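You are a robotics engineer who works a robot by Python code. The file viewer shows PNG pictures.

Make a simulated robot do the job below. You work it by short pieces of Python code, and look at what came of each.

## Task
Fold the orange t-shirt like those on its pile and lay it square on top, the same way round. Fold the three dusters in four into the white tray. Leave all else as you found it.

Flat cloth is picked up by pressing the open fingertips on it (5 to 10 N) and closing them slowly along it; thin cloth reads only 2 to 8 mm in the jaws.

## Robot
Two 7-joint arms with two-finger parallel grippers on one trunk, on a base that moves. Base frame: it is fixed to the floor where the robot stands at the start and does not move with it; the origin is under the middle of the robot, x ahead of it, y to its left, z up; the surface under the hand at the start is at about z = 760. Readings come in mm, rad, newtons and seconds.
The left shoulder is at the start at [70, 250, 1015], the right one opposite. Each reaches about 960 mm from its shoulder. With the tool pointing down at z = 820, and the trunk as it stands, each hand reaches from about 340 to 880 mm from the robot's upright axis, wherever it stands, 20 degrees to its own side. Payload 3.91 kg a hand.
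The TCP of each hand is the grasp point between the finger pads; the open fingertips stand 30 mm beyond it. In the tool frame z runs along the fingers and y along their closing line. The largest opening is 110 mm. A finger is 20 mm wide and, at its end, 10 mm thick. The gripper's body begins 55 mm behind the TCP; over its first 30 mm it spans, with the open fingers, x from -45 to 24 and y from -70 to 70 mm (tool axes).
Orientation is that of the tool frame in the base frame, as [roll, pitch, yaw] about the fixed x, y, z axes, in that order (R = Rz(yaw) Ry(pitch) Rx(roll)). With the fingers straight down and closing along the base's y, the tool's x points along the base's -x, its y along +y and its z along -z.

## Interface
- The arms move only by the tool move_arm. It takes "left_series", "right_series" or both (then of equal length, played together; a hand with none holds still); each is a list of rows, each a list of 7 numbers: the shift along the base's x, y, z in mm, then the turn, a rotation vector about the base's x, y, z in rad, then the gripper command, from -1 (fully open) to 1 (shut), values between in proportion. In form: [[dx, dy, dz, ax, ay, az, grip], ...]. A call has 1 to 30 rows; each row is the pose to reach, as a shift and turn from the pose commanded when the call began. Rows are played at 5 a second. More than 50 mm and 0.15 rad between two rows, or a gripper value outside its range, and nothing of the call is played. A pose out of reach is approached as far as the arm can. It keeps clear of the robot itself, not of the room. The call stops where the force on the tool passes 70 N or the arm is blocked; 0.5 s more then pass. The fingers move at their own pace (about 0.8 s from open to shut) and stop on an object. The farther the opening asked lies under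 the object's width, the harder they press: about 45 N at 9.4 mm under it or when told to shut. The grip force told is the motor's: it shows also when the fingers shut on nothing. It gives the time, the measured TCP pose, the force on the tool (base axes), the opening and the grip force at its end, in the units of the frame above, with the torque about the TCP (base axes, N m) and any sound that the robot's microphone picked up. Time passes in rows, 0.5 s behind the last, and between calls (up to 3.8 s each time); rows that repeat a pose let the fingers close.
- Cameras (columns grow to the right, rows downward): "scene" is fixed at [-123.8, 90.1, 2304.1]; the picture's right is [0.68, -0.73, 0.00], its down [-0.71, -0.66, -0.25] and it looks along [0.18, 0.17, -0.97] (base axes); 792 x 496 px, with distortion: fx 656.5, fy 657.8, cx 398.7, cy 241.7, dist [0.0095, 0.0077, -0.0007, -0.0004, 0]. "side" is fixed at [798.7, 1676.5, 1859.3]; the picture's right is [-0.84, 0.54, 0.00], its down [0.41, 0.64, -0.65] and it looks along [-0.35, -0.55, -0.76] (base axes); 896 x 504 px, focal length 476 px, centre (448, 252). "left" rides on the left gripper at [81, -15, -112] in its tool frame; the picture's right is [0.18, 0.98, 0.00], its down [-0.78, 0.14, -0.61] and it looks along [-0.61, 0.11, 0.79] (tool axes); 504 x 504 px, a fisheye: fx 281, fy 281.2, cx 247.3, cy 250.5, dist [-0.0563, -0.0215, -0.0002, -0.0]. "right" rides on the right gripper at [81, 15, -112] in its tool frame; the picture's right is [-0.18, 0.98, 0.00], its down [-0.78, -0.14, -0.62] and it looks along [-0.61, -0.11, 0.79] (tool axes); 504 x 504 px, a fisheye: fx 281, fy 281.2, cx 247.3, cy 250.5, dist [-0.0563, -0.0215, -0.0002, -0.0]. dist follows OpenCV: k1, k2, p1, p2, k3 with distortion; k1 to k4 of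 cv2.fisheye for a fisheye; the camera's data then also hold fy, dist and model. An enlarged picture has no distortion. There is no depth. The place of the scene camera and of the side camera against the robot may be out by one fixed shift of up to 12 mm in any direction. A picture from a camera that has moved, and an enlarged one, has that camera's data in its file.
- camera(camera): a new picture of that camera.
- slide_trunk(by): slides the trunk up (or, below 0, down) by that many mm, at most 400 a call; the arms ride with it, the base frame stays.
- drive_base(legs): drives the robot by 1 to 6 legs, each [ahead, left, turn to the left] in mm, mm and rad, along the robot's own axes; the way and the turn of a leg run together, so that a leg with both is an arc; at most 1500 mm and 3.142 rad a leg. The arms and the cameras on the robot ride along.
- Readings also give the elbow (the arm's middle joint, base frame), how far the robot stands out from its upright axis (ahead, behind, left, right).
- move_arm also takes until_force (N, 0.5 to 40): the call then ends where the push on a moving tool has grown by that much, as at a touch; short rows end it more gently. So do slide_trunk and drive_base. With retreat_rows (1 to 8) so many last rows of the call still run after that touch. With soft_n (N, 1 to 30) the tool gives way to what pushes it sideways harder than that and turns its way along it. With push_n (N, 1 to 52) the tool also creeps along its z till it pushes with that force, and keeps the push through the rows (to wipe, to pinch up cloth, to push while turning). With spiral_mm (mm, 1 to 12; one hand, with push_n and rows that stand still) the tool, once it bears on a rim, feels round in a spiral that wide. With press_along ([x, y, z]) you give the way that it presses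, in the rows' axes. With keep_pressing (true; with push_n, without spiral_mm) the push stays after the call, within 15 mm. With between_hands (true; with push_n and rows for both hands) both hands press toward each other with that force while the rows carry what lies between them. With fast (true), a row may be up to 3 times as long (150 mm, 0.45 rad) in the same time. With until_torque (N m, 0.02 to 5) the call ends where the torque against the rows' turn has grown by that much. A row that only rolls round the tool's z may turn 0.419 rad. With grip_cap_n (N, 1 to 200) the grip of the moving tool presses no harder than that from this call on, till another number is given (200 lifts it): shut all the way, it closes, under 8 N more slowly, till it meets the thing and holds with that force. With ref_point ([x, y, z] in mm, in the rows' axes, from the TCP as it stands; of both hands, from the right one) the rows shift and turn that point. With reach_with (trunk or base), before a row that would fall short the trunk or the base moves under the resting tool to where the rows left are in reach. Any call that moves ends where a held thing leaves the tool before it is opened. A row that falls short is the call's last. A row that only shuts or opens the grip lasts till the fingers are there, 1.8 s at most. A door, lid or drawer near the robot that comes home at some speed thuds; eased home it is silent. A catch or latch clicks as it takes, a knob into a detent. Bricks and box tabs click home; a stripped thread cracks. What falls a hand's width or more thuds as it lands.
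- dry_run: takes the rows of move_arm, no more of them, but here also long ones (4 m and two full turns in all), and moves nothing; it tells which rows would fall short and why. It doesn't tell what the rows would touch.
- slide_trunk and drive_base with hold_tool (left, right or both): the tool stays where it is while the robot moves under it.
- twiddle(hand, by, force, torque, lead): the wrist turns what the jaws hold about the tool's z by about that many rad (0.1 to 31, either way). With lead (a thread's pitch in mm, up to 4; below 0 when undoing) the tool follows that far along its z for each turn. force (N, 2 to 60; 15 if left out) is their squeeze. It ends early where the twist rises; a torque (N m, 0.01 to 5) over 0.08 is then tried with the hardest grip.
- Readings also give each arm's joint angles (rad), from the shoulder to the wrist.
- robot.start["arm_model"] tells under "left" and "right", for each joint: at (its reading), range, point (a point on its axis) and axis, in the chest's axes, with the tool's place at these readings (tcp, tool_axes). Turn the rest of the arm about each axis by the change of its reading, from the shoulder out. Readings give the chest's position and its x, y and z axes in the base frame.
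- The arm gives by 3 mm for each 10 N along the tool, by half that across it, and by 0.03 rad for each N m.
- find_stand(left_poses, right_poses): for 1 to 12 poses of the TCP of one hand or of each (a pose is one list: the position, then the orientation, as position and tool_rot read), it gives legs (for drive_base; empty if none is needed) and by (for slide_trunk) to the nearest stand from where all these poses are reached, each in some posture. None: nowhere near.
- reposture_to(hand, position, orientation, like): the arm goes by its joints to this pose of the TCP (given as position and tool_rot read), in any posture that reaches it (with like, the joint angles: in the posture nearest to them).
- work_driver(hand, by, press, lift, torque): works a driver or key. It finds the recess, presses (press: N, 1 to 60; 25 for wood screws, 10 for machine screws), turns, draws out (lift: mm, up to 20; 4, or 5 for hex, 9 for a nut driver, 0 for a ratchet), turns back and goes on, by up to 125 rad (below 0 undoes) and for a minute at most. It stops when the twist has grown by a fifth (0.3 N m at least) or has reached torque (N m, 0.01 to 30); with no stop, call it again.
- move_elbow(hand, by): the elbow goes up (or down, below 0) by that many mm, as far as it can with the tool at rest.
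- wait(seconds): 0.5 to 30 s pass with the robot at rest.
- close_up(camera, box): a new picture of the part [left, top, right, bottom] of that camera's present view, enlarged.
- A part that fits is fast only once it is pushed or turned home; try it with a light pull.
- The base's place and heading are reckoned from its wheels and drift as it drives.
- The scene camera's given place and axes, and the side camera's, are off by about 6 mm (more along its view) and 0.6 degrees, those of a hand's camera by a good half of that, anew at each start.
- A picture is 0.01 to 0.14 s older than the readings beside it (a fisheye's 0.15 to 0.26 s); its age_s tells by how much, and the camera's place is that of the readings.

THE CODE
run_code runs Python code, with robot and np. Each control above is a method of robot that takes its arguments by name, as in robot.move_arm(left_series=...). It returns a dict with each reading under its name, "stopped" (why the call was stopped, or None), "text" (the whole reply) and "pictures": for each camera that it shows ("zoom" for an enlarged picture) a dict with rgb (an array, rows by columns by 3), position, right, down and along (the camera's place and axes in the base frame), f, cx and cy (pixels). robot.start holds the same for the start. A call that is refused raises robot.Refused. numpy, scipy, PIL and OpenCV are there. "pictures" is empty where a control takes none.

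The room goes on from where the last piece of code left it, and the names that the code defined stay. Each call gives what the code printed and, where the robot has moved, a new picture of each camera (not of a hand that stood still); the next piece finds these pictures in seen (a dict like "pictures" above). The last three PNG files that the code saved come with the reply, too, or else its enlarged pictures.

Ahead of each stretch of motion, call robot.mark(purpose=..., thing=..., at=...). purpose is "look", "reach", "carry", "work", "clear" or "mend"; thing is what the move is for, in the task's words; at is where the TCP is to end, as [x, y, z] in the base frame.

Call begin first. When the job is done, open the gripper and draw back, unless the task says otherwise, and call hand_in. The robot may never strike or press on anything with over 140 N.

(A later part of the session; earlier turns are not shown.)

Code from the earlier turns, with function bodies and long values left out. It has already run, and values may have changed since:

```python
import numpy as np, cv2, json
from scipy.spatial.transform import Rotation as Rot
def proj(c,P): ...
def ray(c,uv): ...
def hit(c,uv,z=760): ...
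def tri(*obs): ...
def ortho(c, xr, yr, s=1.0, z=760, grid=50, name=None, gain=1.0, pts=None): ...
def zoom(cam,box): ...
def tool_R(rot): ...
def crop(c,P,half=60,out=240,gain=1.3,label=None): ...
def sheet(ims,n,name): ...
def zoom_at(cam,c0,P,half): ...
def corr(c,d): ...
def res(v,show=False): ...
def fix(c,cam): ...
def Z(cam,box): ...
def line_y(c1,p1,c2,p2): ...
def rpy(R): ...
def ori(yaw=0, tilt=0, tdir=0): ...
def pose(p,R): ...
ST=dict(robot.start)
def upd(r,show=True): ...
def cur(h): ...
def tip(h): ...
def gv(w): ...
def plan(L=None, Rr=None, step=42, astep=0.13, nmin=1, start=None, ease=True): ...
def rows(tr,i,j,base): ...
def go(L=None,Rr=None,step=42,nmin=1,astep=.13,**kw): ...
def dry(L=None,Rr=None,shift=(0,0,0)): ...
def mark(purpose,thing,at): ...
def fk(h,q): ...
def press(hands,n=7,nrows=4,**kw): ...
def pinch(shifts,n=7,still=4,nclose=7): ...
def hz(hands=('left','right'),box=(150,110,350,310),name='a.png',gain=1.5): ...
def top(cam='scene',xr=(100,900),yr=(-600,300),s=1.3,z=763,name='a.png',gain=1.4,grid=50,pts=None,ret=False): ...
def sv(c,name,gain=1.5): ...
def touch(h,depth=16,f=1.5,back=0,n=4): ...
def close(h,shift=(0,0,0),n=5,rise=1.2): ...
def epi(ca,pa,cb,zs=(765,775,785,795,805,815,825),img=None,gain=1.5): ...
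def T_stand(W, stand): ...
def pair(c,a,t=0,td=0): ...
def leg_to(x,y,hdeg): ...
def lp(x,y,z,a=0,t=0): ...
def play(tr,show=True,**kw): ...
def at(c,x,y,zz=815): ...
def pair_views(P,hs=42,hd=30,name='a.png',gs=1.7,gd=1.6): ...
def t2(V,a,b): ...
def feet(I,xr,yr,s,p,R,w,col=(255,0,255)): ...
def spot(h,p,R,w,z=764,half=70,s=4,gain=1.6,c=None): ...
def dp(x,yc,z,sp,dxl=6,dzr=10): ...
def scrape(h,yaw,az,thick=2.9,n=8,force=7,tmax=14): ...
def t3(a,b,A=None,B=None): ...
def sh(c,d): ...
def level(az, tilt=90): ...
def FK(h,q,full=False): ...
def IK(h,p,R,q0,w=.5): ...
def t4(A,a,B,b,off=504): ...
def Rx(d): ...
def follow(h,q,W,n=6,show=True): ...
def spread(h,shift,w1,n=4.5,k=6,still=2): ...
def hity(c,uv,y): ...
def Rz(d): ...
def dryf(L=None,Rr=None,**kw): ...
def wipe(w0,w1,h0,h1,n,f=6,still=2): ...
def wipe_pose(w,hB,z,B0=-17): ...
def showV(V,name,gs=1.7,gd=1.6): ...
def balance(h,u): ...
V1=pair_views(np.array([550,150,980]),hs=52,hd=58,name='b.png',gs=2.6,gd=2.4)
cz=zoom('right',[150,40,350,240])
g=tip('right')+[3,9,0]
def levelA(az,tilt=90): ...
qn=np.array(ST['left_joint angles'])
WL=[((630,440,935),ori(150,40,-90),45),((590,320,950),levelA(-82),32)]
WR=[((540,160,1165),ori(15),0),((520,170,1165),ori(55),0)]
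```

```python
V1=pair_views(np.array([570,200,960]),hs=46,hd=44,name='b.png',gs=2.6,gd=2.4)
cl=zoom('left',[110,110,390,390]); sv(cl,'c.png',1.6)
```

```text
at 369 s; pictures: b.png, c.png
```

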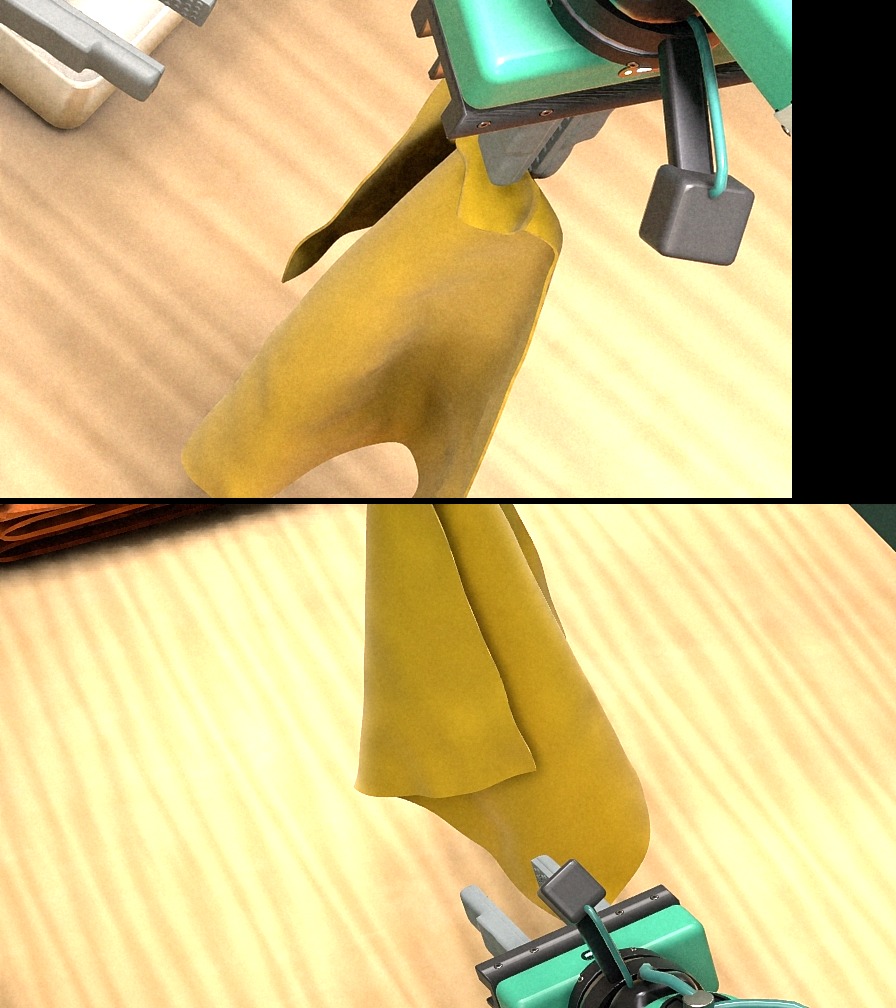

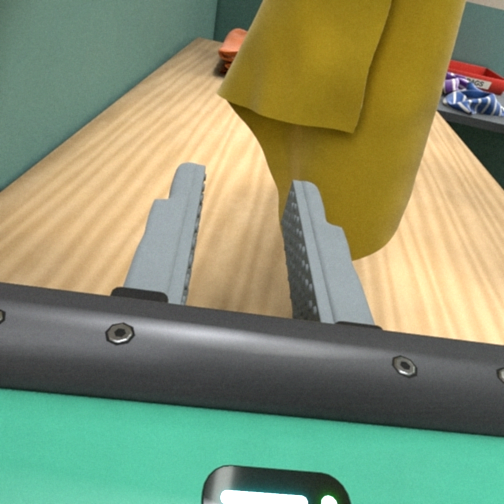

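```python
Y3=t2(V1,(283,282),(535,769));print('Y3',Y3)
print('fold end',t4(cl,(218,95),V1[1],(355,788)),'Y3 by hand',t4(cl,(354,132),V1[1],(535,769)))
for a,b in [((300,243),(512,715)),((335,218),(497,675)),((395,155),(468,590))]: print(t2(V1,a,b))
print('bottom',t4(cl,(290,123),V1[1],(450,794)))
epi(V1[1],[(535,265),(512,211),(497,171),(468,86)],V1[0],zs=range(915,1080,15),gain=2.6).save('a.png')
```

```text
Y3 (array([530.4, 226.2, 953.4]), 0.6)
fold end (array([626.7, 187.5, 950.6]), 3.7) Y3 by hand (array([536.6, 231.4, 957.6]), 4.6)
(array([532.3, 227.8, 989.7]), 2.4)
(array([ 535.1,  222.9, 1014.1]), 0.2)
(array([ 539.3,  218.9, 1066.7]), 4.4)
bottom (array([578.6, 215.4, 949.2]), 0.7)
at 369 s; pictures: a.png
```

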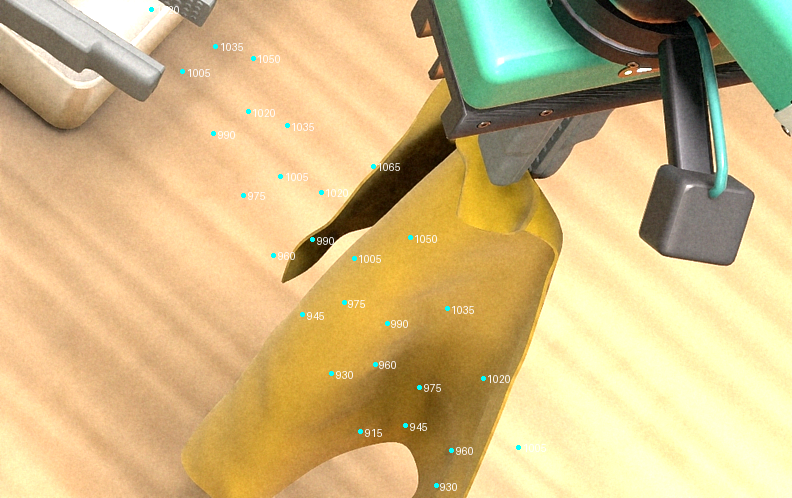

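```python
def Ry_(d): return Rot.from_euler('y',d,degrees=True).as_matrix()
Rf=ori(90,15,-90)
follow('left',np.array(ST['left_joint angles']),[((610,200,990),levelA(-75,105)),((520,400,1050),levelA(-90,50)),((450,560,1105),Rf),((390,640,1080),Rf),((604,640,880),Rf),((412,643,777),Ry_(-36)@Rf)])
WL=[((592,285,975),levelA(-75,105),30)]
WR=[((560,190,1165),ori(-7),0)]
if dryf(WL,WR):
    mark('reach','yellow duster',[592,285,975])
    go(WL,WR,astep=.11)
    print(ST['left_elbow'])
```

```text
[610. 200. 990.] [ 0.37  0.32 -0.55  1.66 -0.97  0.72 -1.51] 0.0 [242. 592. 865.]
    [ 520.  400. 1050.] [ 0.85  1.02 -0.74  2.03 -1.22  1.23 -0.77] 0.0 [ 263.  812. 1083.]
    [ 450.  560. 1105.] [ 1.1   1.28 -0.73  2.16 -1.28  1.77 -0.68] 0.0 [ 208.  857. 1173.]
    [ 390.  640. 1080.] [ 0.98  1.69 -0.79  2.22 -1.18  1.54 -1.  ] 0.0 [  69.  876. 1247.]
    [604. 640. 880.] [ 0.91  1.08 -0.98  1.57 -1.62  1.46 -1.19] 0.0 [ 255.  823. 1102.]
    [412. 643. 777.] [ 1.67  1.63 -2.56  2.15 -2.85  0.29 -0.31] 3.7 [  76.  877. 1200.]
11 every row is in reach
t 371.0 stopped None
  left tip [592.  285.6 975.1] F [ 0.  -0.1  0.7] open 30.2 gf 0.1 q [ 0.26  0.45 -0.44  1.72 -0.86  0.83 -1.56]
  right tip [ 560.2  190.  1164.6] F [ 0.4 -1.  -0.4] open 2.2 gf 44.7 q [ 1.88  0.41 -1.51  1.7   1.87 -1.71  1.45]
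   left joints allow a turn about the tool's z of: [1.571, -5.934] | right joints allow a turn about the tool's z of: [1.571, -4.363]
[201.0, 644.1, 869.1]
at 371 s; pictures: scene, right, left, side
```

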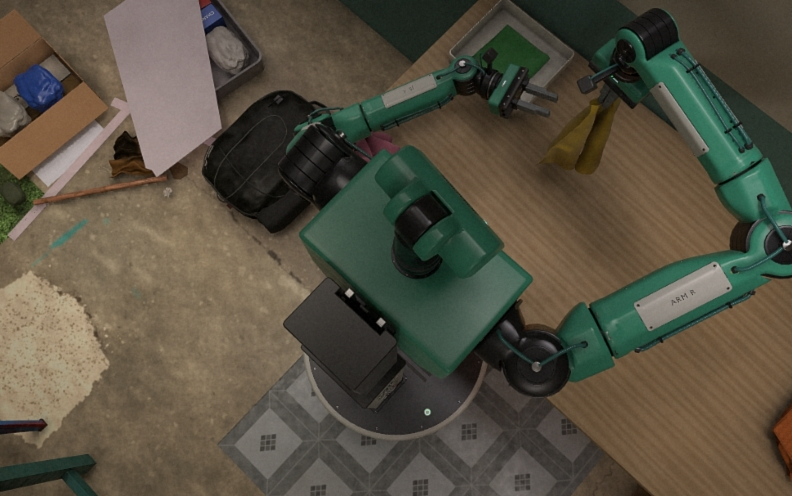

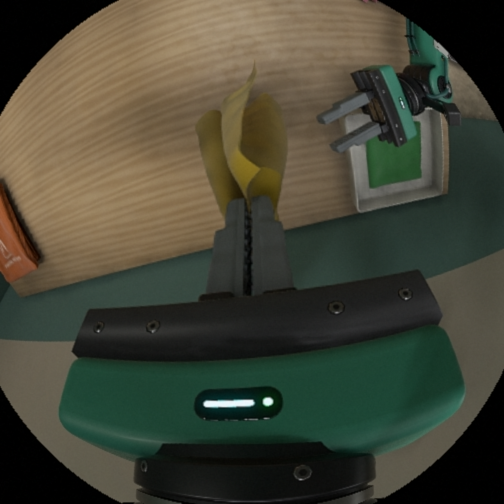

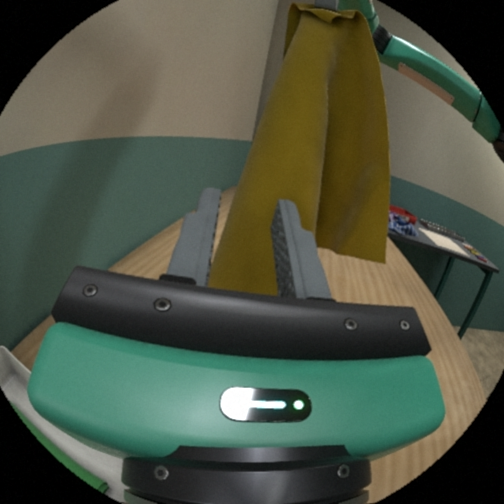

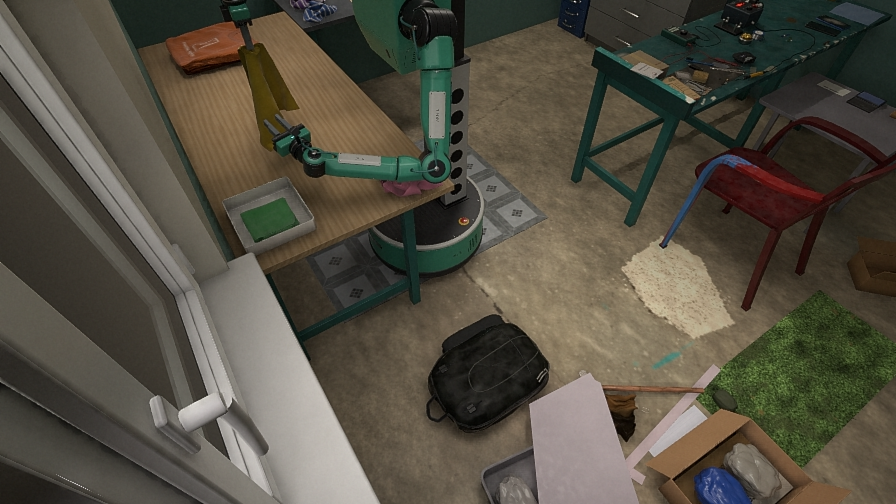

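```python
V1=pair_views(np.array([600,220,975]),hs=42,hd=36,name='b.png',gs=2.6,gd=2.4)
cl=zoom('left',[130,20,370,260]); sv(cl,'c.png',1.6)
```

```text
at 376 s; pictures: b.png, c.png
```

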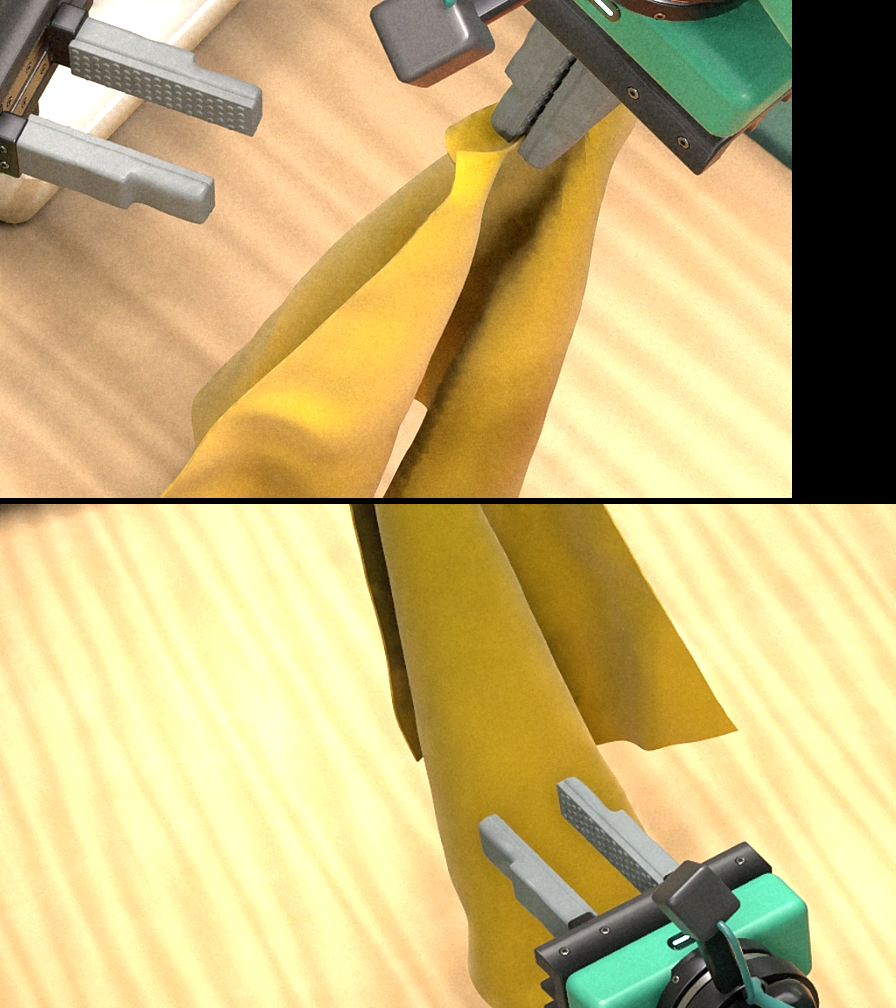

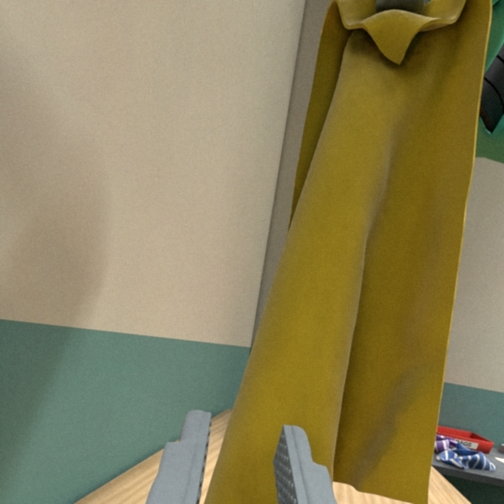

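```python
for uv,z in [((418,761),953),((396,715),990),((385,660),1014),((365,580),1066)]: print(hit(V1[1],(uv[0],uv[1]-504),z).round(1))
print('rot pred',[(Rz(-62)@(np.array(p)-[523,179,0])+[563,199,0]).round() for p in [(530.4,226.2,953),(532.3,227.8,990),(579,215,949),(627,188,950)]])
# middle fold: silhouette rays at z=990 from three cameras
def line_at(c,pts,z):
    return [hit(c,p,z).round() for p in pts]
def sil(c,a,b,z):
    # plane through camera and two silhouette pixels, cut with height z -> line (point,dir)
    o=np.array(c['position']);n=np.cross(ray(c,a),ray(c,b));n/=np.linalg.norm(n);m=n[:2]/np.linalg.norm(n[:2]);d=(n@o-n[2]*z)/np.linalg.norm(n[:2]);return m.round(3),round(d,1)
for z in(960,990):
    print(z,'side +x',sil(V1[1],(415,700-504),(432,790-504),z),'side -x',sil(V1[1],(570,690-504),(605,760-504),z))
    print('  left +x',sil(cl,(250,370),(215,470),z),'left -x',sil(cl,(348,370),(335,470),z))
    print('  scene +y',sil(V1[0],(270,310),(340,235),z))
print('Lt',t2(V1,(258,108),(488,822)),t2(V1,(210,198),(566,785)),tip('left'))
```

```text
[607.9 177.4 953. ]
[612.7 197.  990. ]
[ 608.2  191.5 1014. ]
[ 607.9  215.7 1066. ]
rot pred [array([608., 215., 953.]), array([610., 214., 990.]), array([621., 166., 949.]), array([620., 111., 950.])]
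960 side +x (array([ 0.976, -0.218]), np.float64(549.7)) side -x (array([ 0.995, -0.099]), np.float64(509.4))
  left +x (array([0.985, 0.175]), np.float64(645.6)) left -x (array([ 0.998, -0.066]), np.float64(528.1))
  scene +y (array([ 0.009, -1.   ]), np.float64(-236.7))
990 side +x (array([ 0.976, -0.218]), np.float64(545.5)) side -x (array([ 0.995, -0.099]), np.float64(513.8))
  left +x (array([0.985, 0.175]), np.float64(640.2)) left -x (array([ 0.998, -0.066]), np.float64(532.3))
  scene +y (array([ 0.009, -1.   ]), np.float64(-233.5))
Lt (array([603.6, 293.9, 984.6]), 0.5) (array([564.2, 283.6, 983.4]), 0.5) [592.00344083 285.61044761 975.06423419]
at 376 s; pictures: none, as the robot has not moved
```

```python
V1=pair_views(np.array([570,190,950]),hs=52,hd=50,name='b.png',gs=2.6,gd=2.4)
cl=zoom('left',[150,0,420,300]); sv(cl,'c.png',1.8)
cz=zoom('right',[150,40,350,240]); sv(cz,'a.png',2.0)
```

```text
at 377 s; pictures: b.png, c.png, a.png
```

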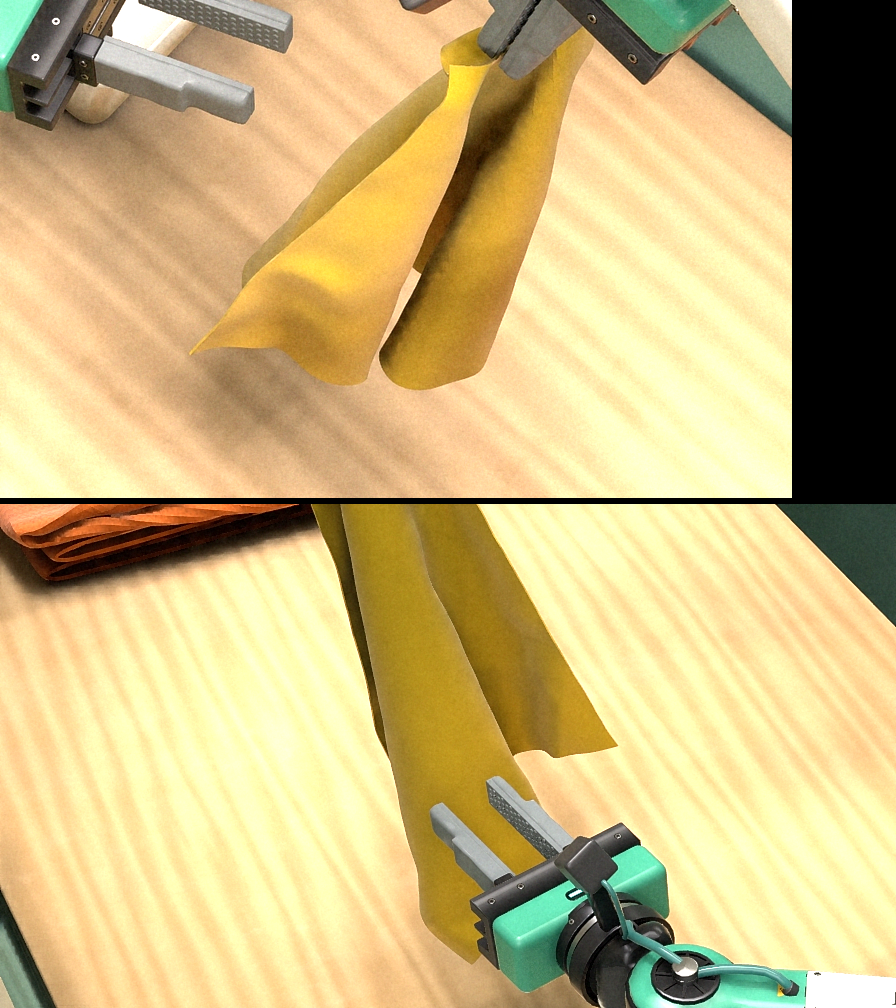

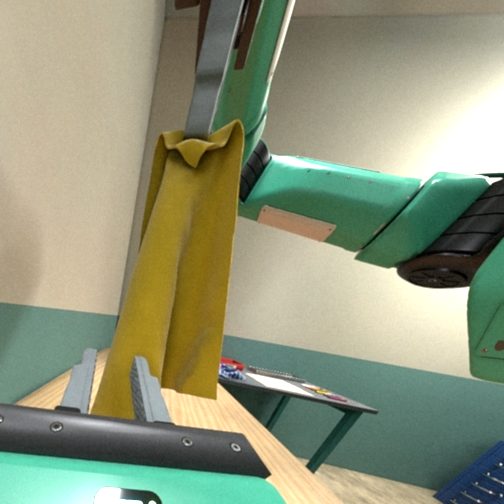

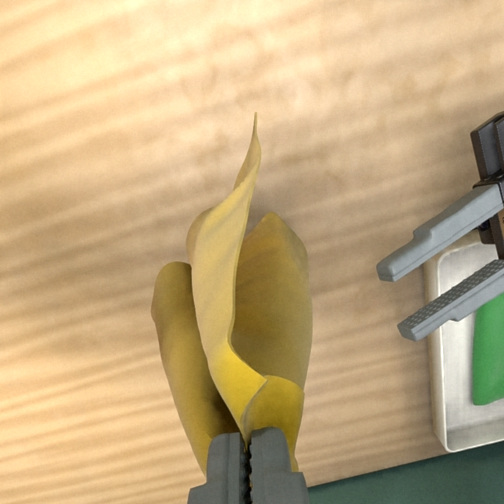

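```python
Rl=levelA(-97,90)
off=np.array([5,-3,-2.])   # told minus scene frame, left hand
T1=np.array([631,228,988.])+off
WL=[((625,275,982),levelA(-88,97),26),(T1,Rl,24)]
follow('left',np.array(ST['left_joint angles']),WL+[((605,175,986),Rl)])
if dryf(WL+[((605,175,986),Rl)],step=22):
    mark('reach','yellow duster',list(T1))
    go(WL,step=22);print(ST['left_elbow'])
    V1=pair_views(np.array([605,205,980]),hs=32,hd=26,name='b.png',gs=2.6,gd=2.4)
    cl=zoom('left',[140,50,380,290]); sv(cl,'c.png',1.8)
```

```text
[625. 275. 982.] [ 0.52  0.46 -0.56  1.51 -0.88  1.06 -1.45] 0.0 [283. 647. 910.]
    [636. 225. 986.] [ 0.69  0.39 -0.69  1.38 -0.95  1.17 -1.39] 0.0 [340. 618. 938.]
    [605. 175. 986.] [ 0.66  0.35 -0.73  1.48 -1.01  1.06 -1.33] 0.0 [333. 604. 926.]
10 every row is in reach
t 379.5 stopped None
  left tip [635.8 224.3 985.4] F [ 0.  -0.3  0.3] open 24.1 gf 0.1 q [ 0.69  0.39 -0.69  1.4  -0.95  1.16 -1.38]
  right tip [ 559.9  189.8 1164.5] F [ 0.3 -0.7 -0.5] open 2.2 gf 44.9 q [ 1.88  0.41 -1.51  1.71  1.87 -1.71  1.45]
   left joints allow a turn about the tool's z of: [1.745, -5.411]
[338.1, 621.1, 936.9]
at 380 s; pictures: scene, left, side, b.png, c.png
```

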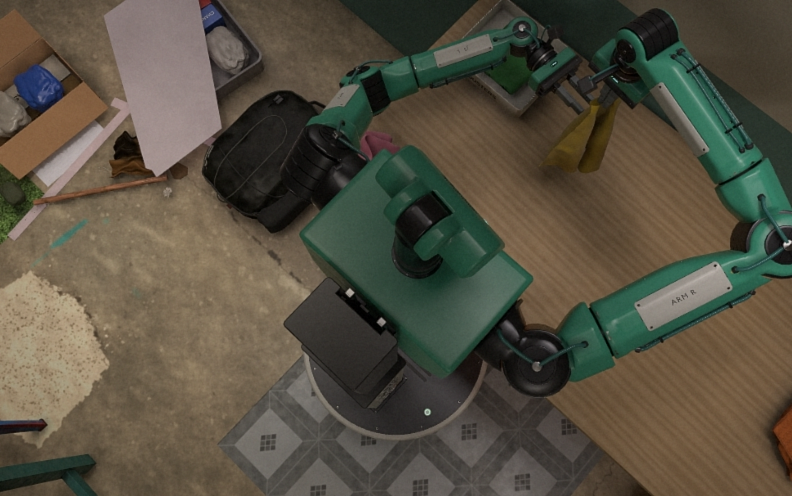

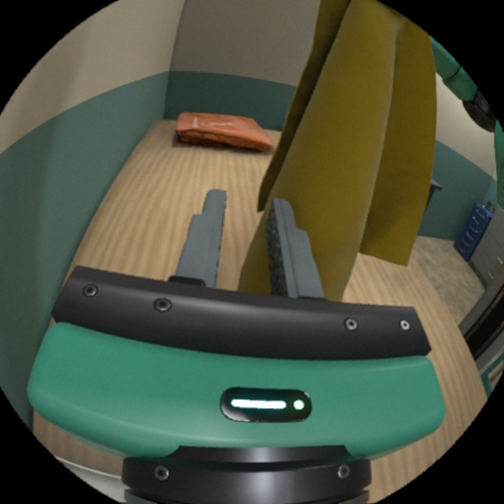

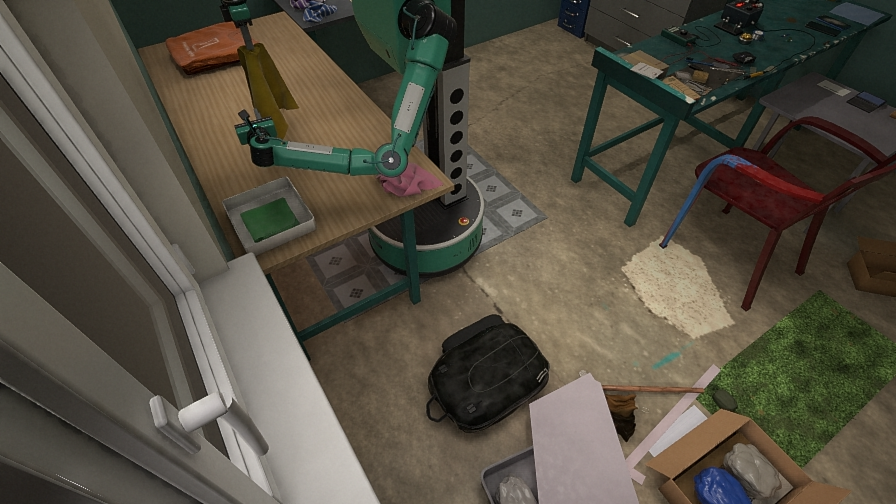

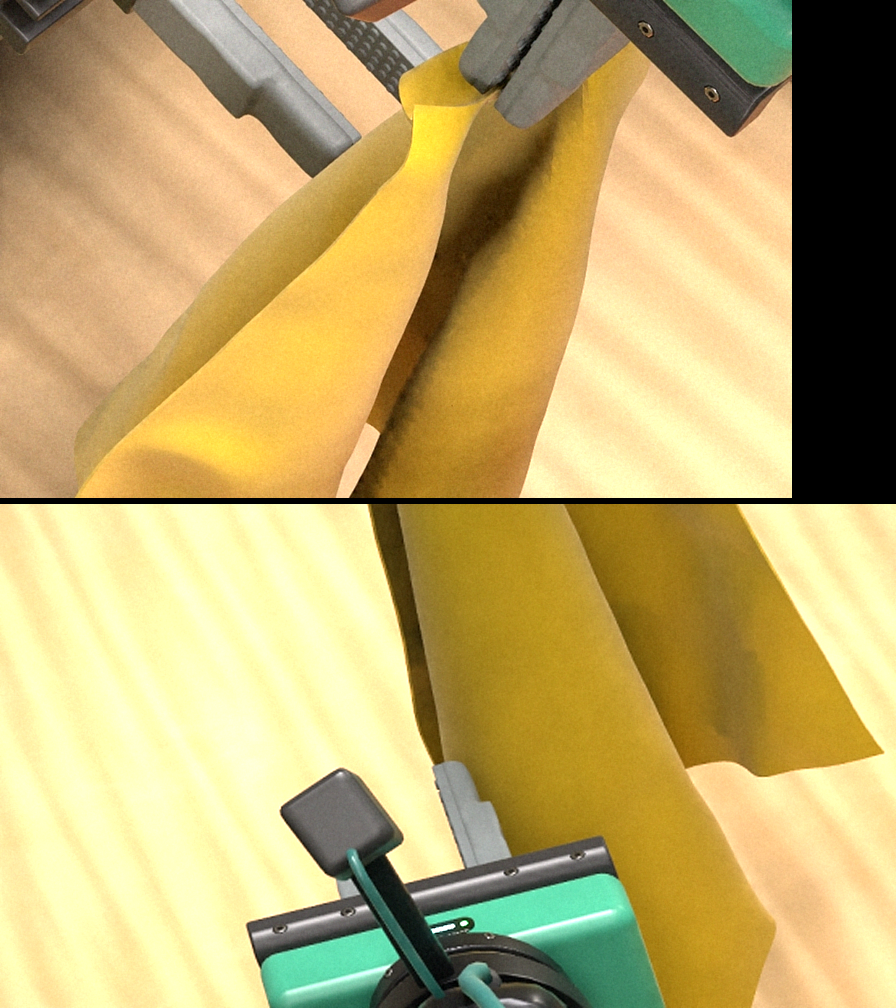

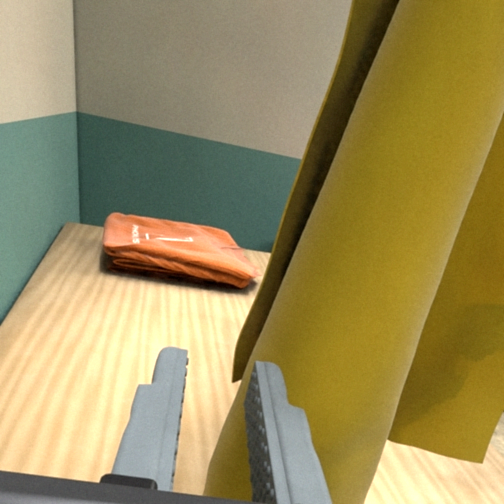

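```python
cl2=sh(cl,-off)
print('corner',t4(cl2,(233,382),V1[1],(440,768)),'kink',t4(cl2,(236,350),V1[1],(417,728)))
for z in(940,953,965,980): print(z,hit(cl2,(233,382),z).round(1),hit(V1[1],(440,768-504),z).round(1))
def planeline(c1,a,b,c2,uvs):
    o=np.array(c1['position']);n=np.cross(ray(c1,a),ray(c1,b));o2=np.array(c2['position'])
    return [(o2+ray(c2,uv)*(n@(o-o2))/(n@ray(c2,uv))).round(1) for uv in uvs]
print('flank at 988:',sil(cl2,(245,375),(285,275),988),sil(V1[1],(420,650-504),(442,750-504),988))
print('flap at 988:',sil(cl2,(238,345),(268,265),988),sil(V1[1],(403,650-504),(417,728-504),988))
```

```text
corner (array([600.5, 133.2, 934. ]), 1.4) kink (array([606.4, 149. , 962.8]), 1.2)
940 [603.7 146.3 940. ] [601.8 140.6 940. ]
953 [609.9 168.9 953. ] [604.7 162.4 953. ]
965 [615.6 189.7 965. ] [607.5 182.5 965. ]
980 [622.7 215.8 980. ] [610.9 207.5 980. ]
flank at 988: (array([-0.936,  0.351]), np.float64(-502.5)) (array([ 0.979, -0.202]), np.float64(553.4))
flap at 988: (array([-0.951,  0.309]), np.float64(-528.2)) (array([ 0.976, -0.22 ]), np.float64(554.1))
at 380 s; pictures: none, as the robot has not moved
```

```python
for z in(900,920,935,950,965): print(hit(V1[0],(366,424),z).round(1),hit(V1[0],(380,431),z).round(1))
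c=Z('side',[225,35,305,135]);sv(c,'a.png',2.4)
```

```text
[599.4 183.3 900. ] [600.5 178.9 900. ]
[589.2 182.  920. ] [590.3 177.7 920. ]
[581.5 181.1 935. ] [582.6 176.8 935. ]
[573.8 180.1 950. ] [574.9 175.8 950. ]
[566.1 179.1 965. ] [567.2 174.9 965. ]
at 380 s; pictures: a.png
```

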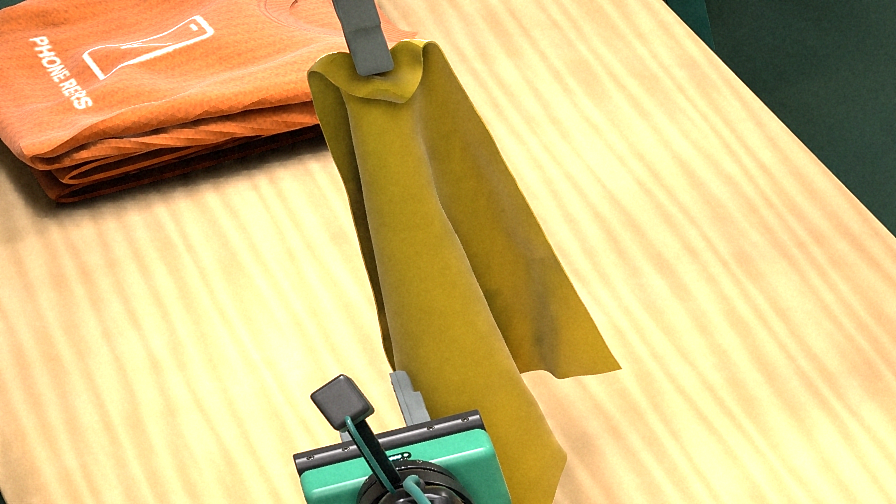

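```python
Rl=levelA(-109,90)
WL=[(np.array([626,205,985.])+off,Rl,28),(np.array([609,154,985.])+off,Rl,28)]
if dryf(WL,step=14):
    mark('reach','yellow duster',list(WL[-1][0]))
    go(WL,step=14,astep=.08)
    V1=pair_views(np.array([605,175,980]),hs=32,hd=26,name='b.png',gs=2.6,gd=2.4)
    cl=zoom('left',[140,50,380,290]); sv(cl,'c.png',1.8)
```

```text
6 every row is in reach
t 381.9 stopped None
  left tip [613.8 150.7 983.8] F [ 0.3 -0.1  0.5] open 28.1 gf 0.1 q [ 0.78  0.24 -0.78  1.25 -0.95  1.3  -1.41]
  right tip [ 559.8  189.1 1164.4] F [ 0.3 -0.9 -0.6] open 2.2 gf 45.2 q [ 1.88  0.41 -1.51  1.71  1.87 -1.71  1.45]
   left joints allow a turn about the tool's z of: [1.571, -5.411]
at 383 s; pictures: scene, left, side, b.png, c.png
```

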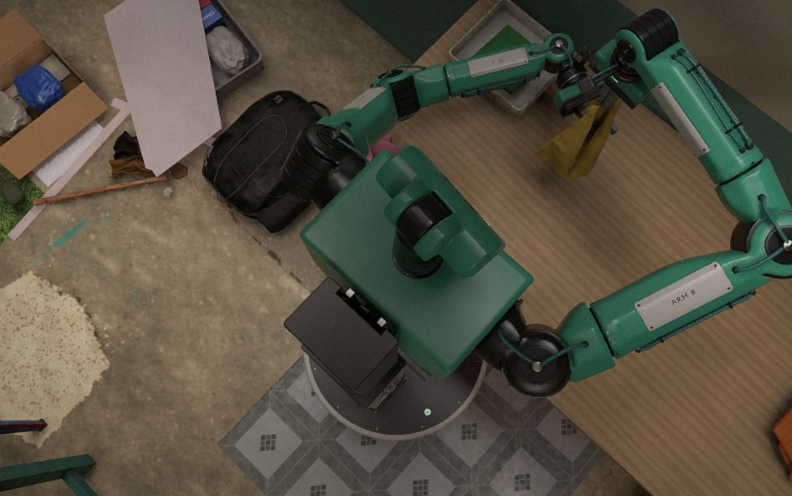

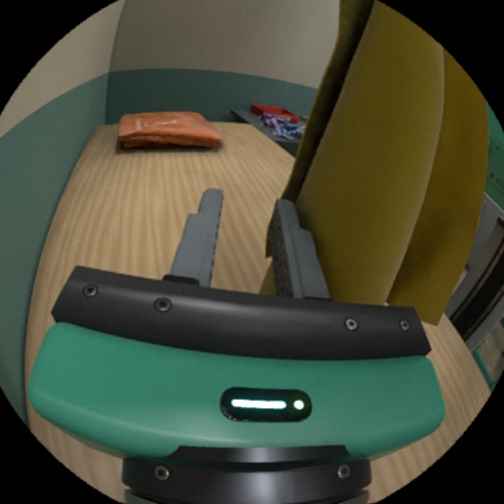

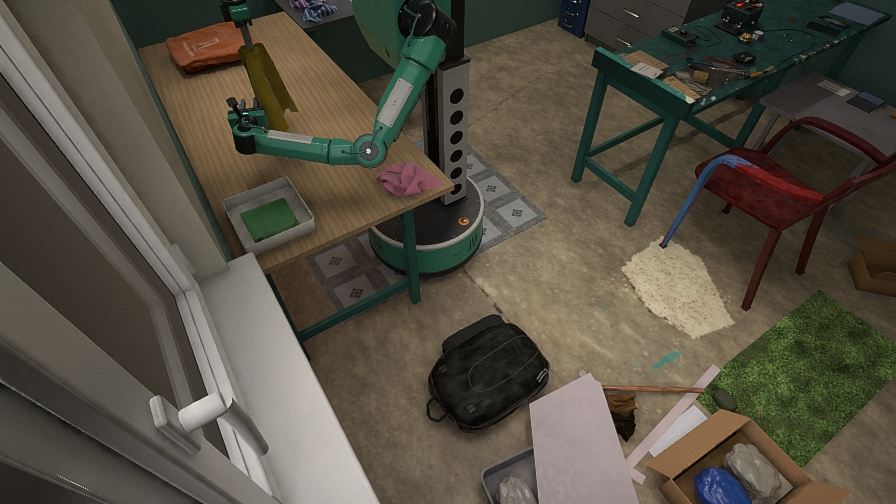

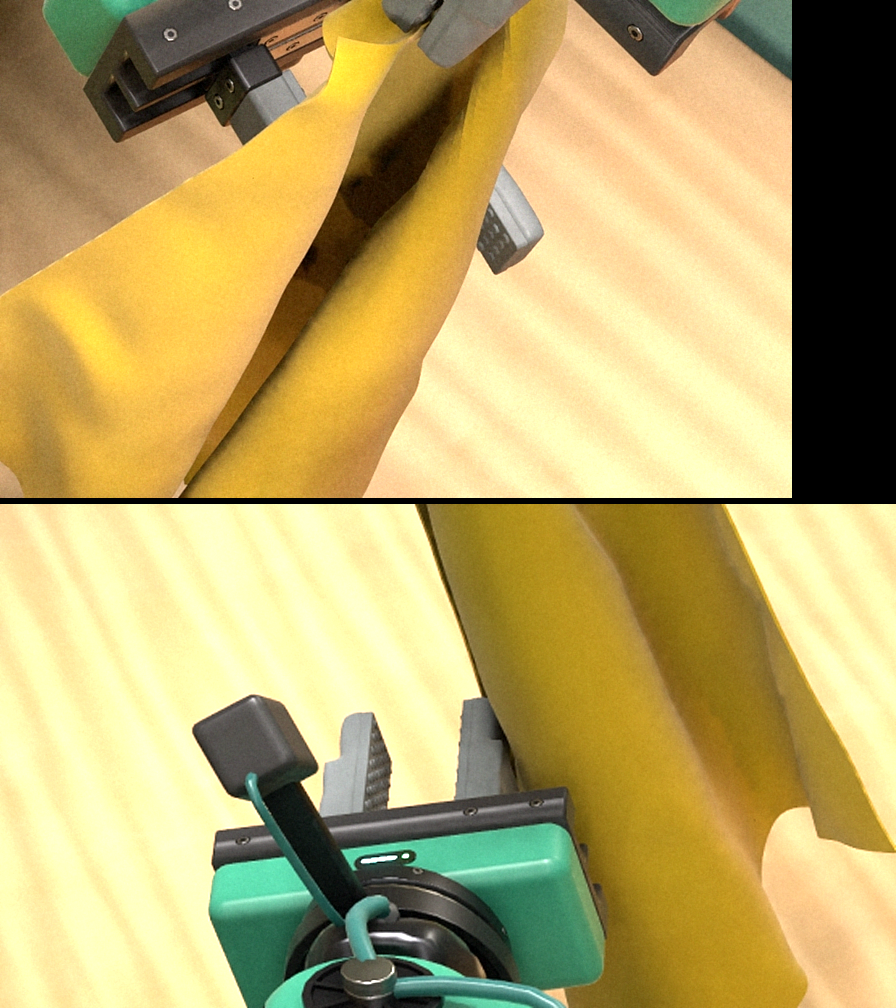

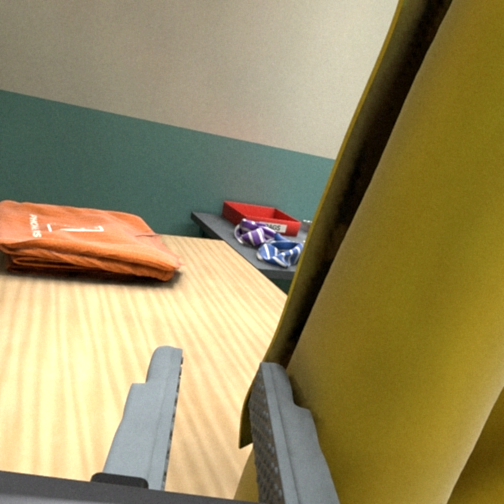

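```python
p,R=cur('left');t=tip('left')
def tool(P): return (R.T@(P-t)).round(1)
for z in(940,946,952,958): 
    P=hit(cl,(240,447),z);print(z,P.round(1),tool(P))
for uv,z in [((243,410),968),((250,385),978),((262,362),985),((280,320),1000)]:
    P=hit(cl,uv,z);print(uv,P.round(1),tool(P))
print(R.round(2))
```

```text
940 [592.7 145.5 940. ] [-43.8  18.1  12.1]
946 [596.7 152.  946. ] [-37.8  16.5   4.6]
952 [600.7 158.5 952. ] [-31.8  14.8  -2.9]
958 [604.7 165.  958. ] [-25.9  13.2 -10.4]
(243, 410) [600.4 152.  968. ] [-15.8  13.    3.2]
(250, 385) [597.6 147.4 978. ] [-5.8 14.2  8.4]
(262, 362) [590.2 139.7 985. ] [ 1.2 18.8 18.1]
(280, 320) [ 580.   128.2 1000. ] [16.3 24.7 32.2]
[[ 0.   -0.94 -0.33]
 [-0.01  0.33 -0.94]
 [ 1.    0.   -0.  ]]
at 383 s; pictures: none, as the robot has not moved
```

```python
WL=[(t+R@[0,14,1],R,28),(t+R@[0,16,28],R,28)]
go(WL,step=9)
V1=pair_views(np.array([590,150,980]),hs=32,hd=26,name='b.png',gs=2.6,gd=2.4)
cl=zoom('left',[160,90,360,290]); sv(cl,'c.png',1.8)
```

```text
t 386.1 stopped None
  left tip [589.5 129.7 983.2] F [ 0.  -0.1  0.6] open 28.1 gf 0.2 q [ 0.75  0.24 -0.8   1.34 -0.98  1.23 -1.38]
  right tip [ 559.9  189.2 1164.3] F [ 0.4 -0.8 -0.6] open 2.2 gf 44.7 q [ 1.88  0.41 -1.51  1.71  1.87 -1.71  1.45]
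   left joints allow a turn about the tool's z of: [1.745, -5.411]
at 387 s; pictures: scene, left, side, b.png, c.png
```

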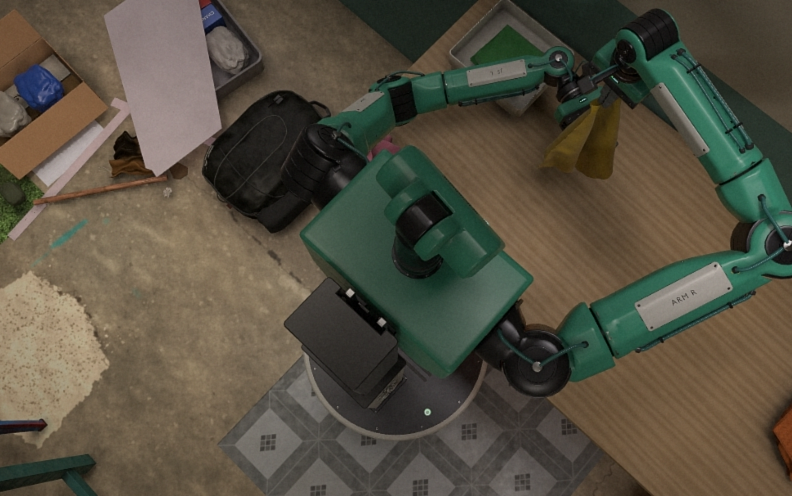

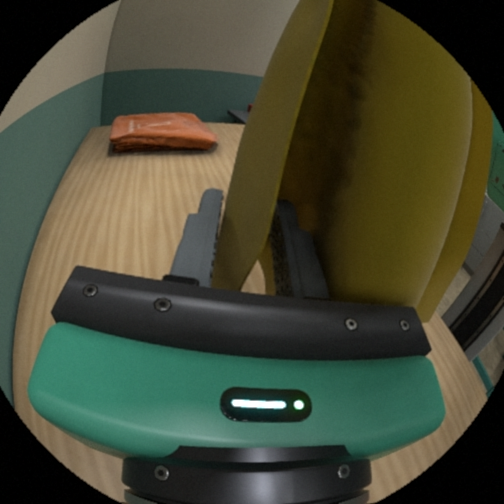

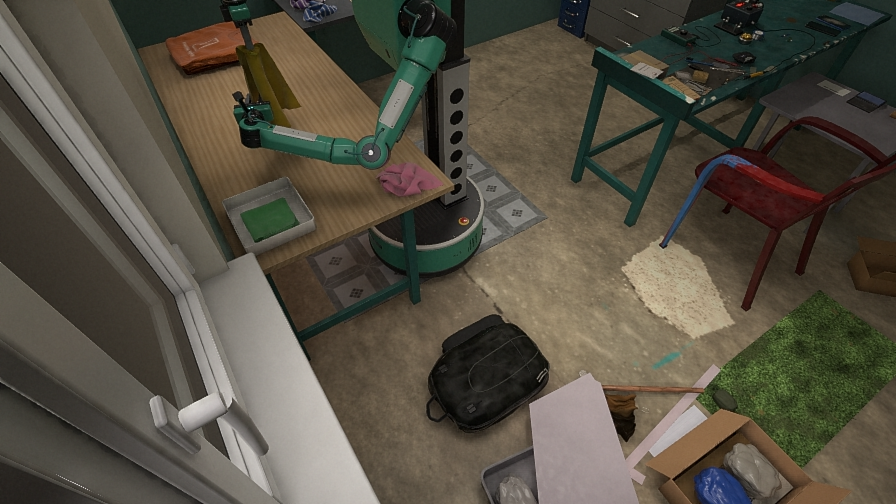

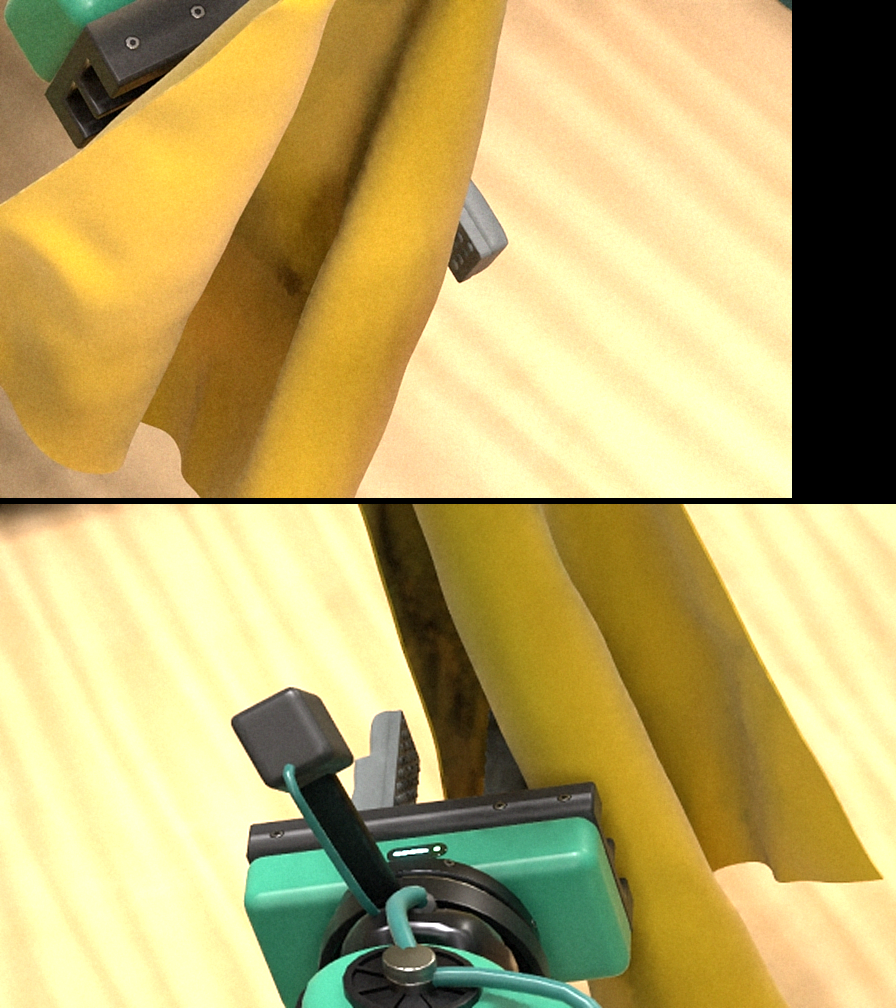

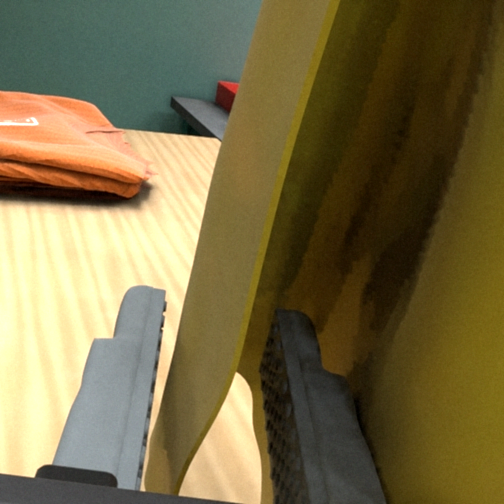

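```python
p,R=cur('left');t=tip('left')
# side-camera offset from the visible outer fingertip
ft=t+R@[10,-14,0];print('finger corner proj',proj(V1[1],ft-off)+[0,504],'seen (402,711)')
sd=V1[1];o=np.array(sd['position'])+off
for uv in [(320,40),(290,150),(262,260),(237,368),(205,440),(181,490)]:
    out=[]
    for a,b in[((420,700),(443,795)),((385,590),(420,700))]:
        n=np.cross(ray(sd,(a[0],a[1]-504)),ray(sd,(b[0],b[1]-504)));o2=np.array(cl['position']);d=ray(cl,uv);P=o2+d*(n@(o-o2))/(n@d);out.append(tool(P))
    print(uv,out)
o2=np.array(cl['position'])
for uv in [(262,260),(237,368),(205,440),(181,490)]:
    d=ray(cl,uv);print(uv,[tool(o2+d*s) for s in (110,130,150,170)])
```

```text
finger corner proj [393.68592651 702.41495053] seen (402,711)
(320, 40) [array([ 74.5,   4.6, -24.1]), array([ 75. ,   3. , -33.7])]
(290, 150) [array([ 56.8,   3.4, -28. ]), array([ 58. ,   2.4, -33.9])]
(262, 260) [array([ 36.8,   2.2, -33.7]), array([ 37.4,   1.9, -35.2])]
(237, 368) [array([ 15.3,   1.1, -41.5]), array([ 13.3,   1.6, -38.4])]
(205, 440) [array([ -9. ,  -1.8, -37.9]), array([-15.4,  -0.9, -30.3])]
(181, 490) [array([-31.8,  -4.8, -33.4]), array([-44.5,  -3.6, -20.9])]
(262, 260) [array([ 40.5,   0.7, -42.9]), array([ 33.2,   3.6, -24.5]), array([25.9,  6.6, -6.1]), array([18.6,  9.5, 12.3])]
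(237, 368) [array([ 22.1,  -0.6, -52.1]), array([ 11.4,   2.1, -35.4]), array([  0.8,   4.8, -18.7]), array([-9.9,  7.5, -2. ])]
(205, 440) [array([ 10. ,  -4.7, -60.4]), array([ -2.8,  -2.8, -45.2]), array([-15.7,  -0.8, -30. ]), array([-28.5,   1.1, -14.8])]
(181, 490) [array([  2.5,  -8. , -67. ]), array([-11.8,  -6.7, -53.1]), array([-26. ,  -5.3, -39.1]), array([-40.2,  -4. , -25.1])]
at 387 s; pictures: none, as the robot has not moved
```

```python
go([(t+R@[0,-2,-22],R,28)],nmin=3)
V1=pair_views(np.array([590,150,980]),hs=32,hd=26,name='b.png',gs=2.6,gd=2.4)
cl=zoom('left',[160,110,360,310]); sv(cl,'c.png',1.8)
```

```text
t 391.4 stopped None
  left tip [598.7 150.5 983.2] F [ 0.1 -0.5  0.3] open 28.1 gf 0.1 q [ 0.75  0.26 -0.78  1.32 -0.96  1.27 -1.4 ]
  right tip [ 559.7  189.5 1164.4] F [ 0.3 -0.9 -0.8] open 2.2 gf 44.5 q [ 1.88  0.41 -1.51  1.71  1.87 -1.71  1.45]
   left joints allow a turn about the tool's z of: [1.745, -5.411]
at 393 s; pictures: scene, left, side, b.png, c.png
```

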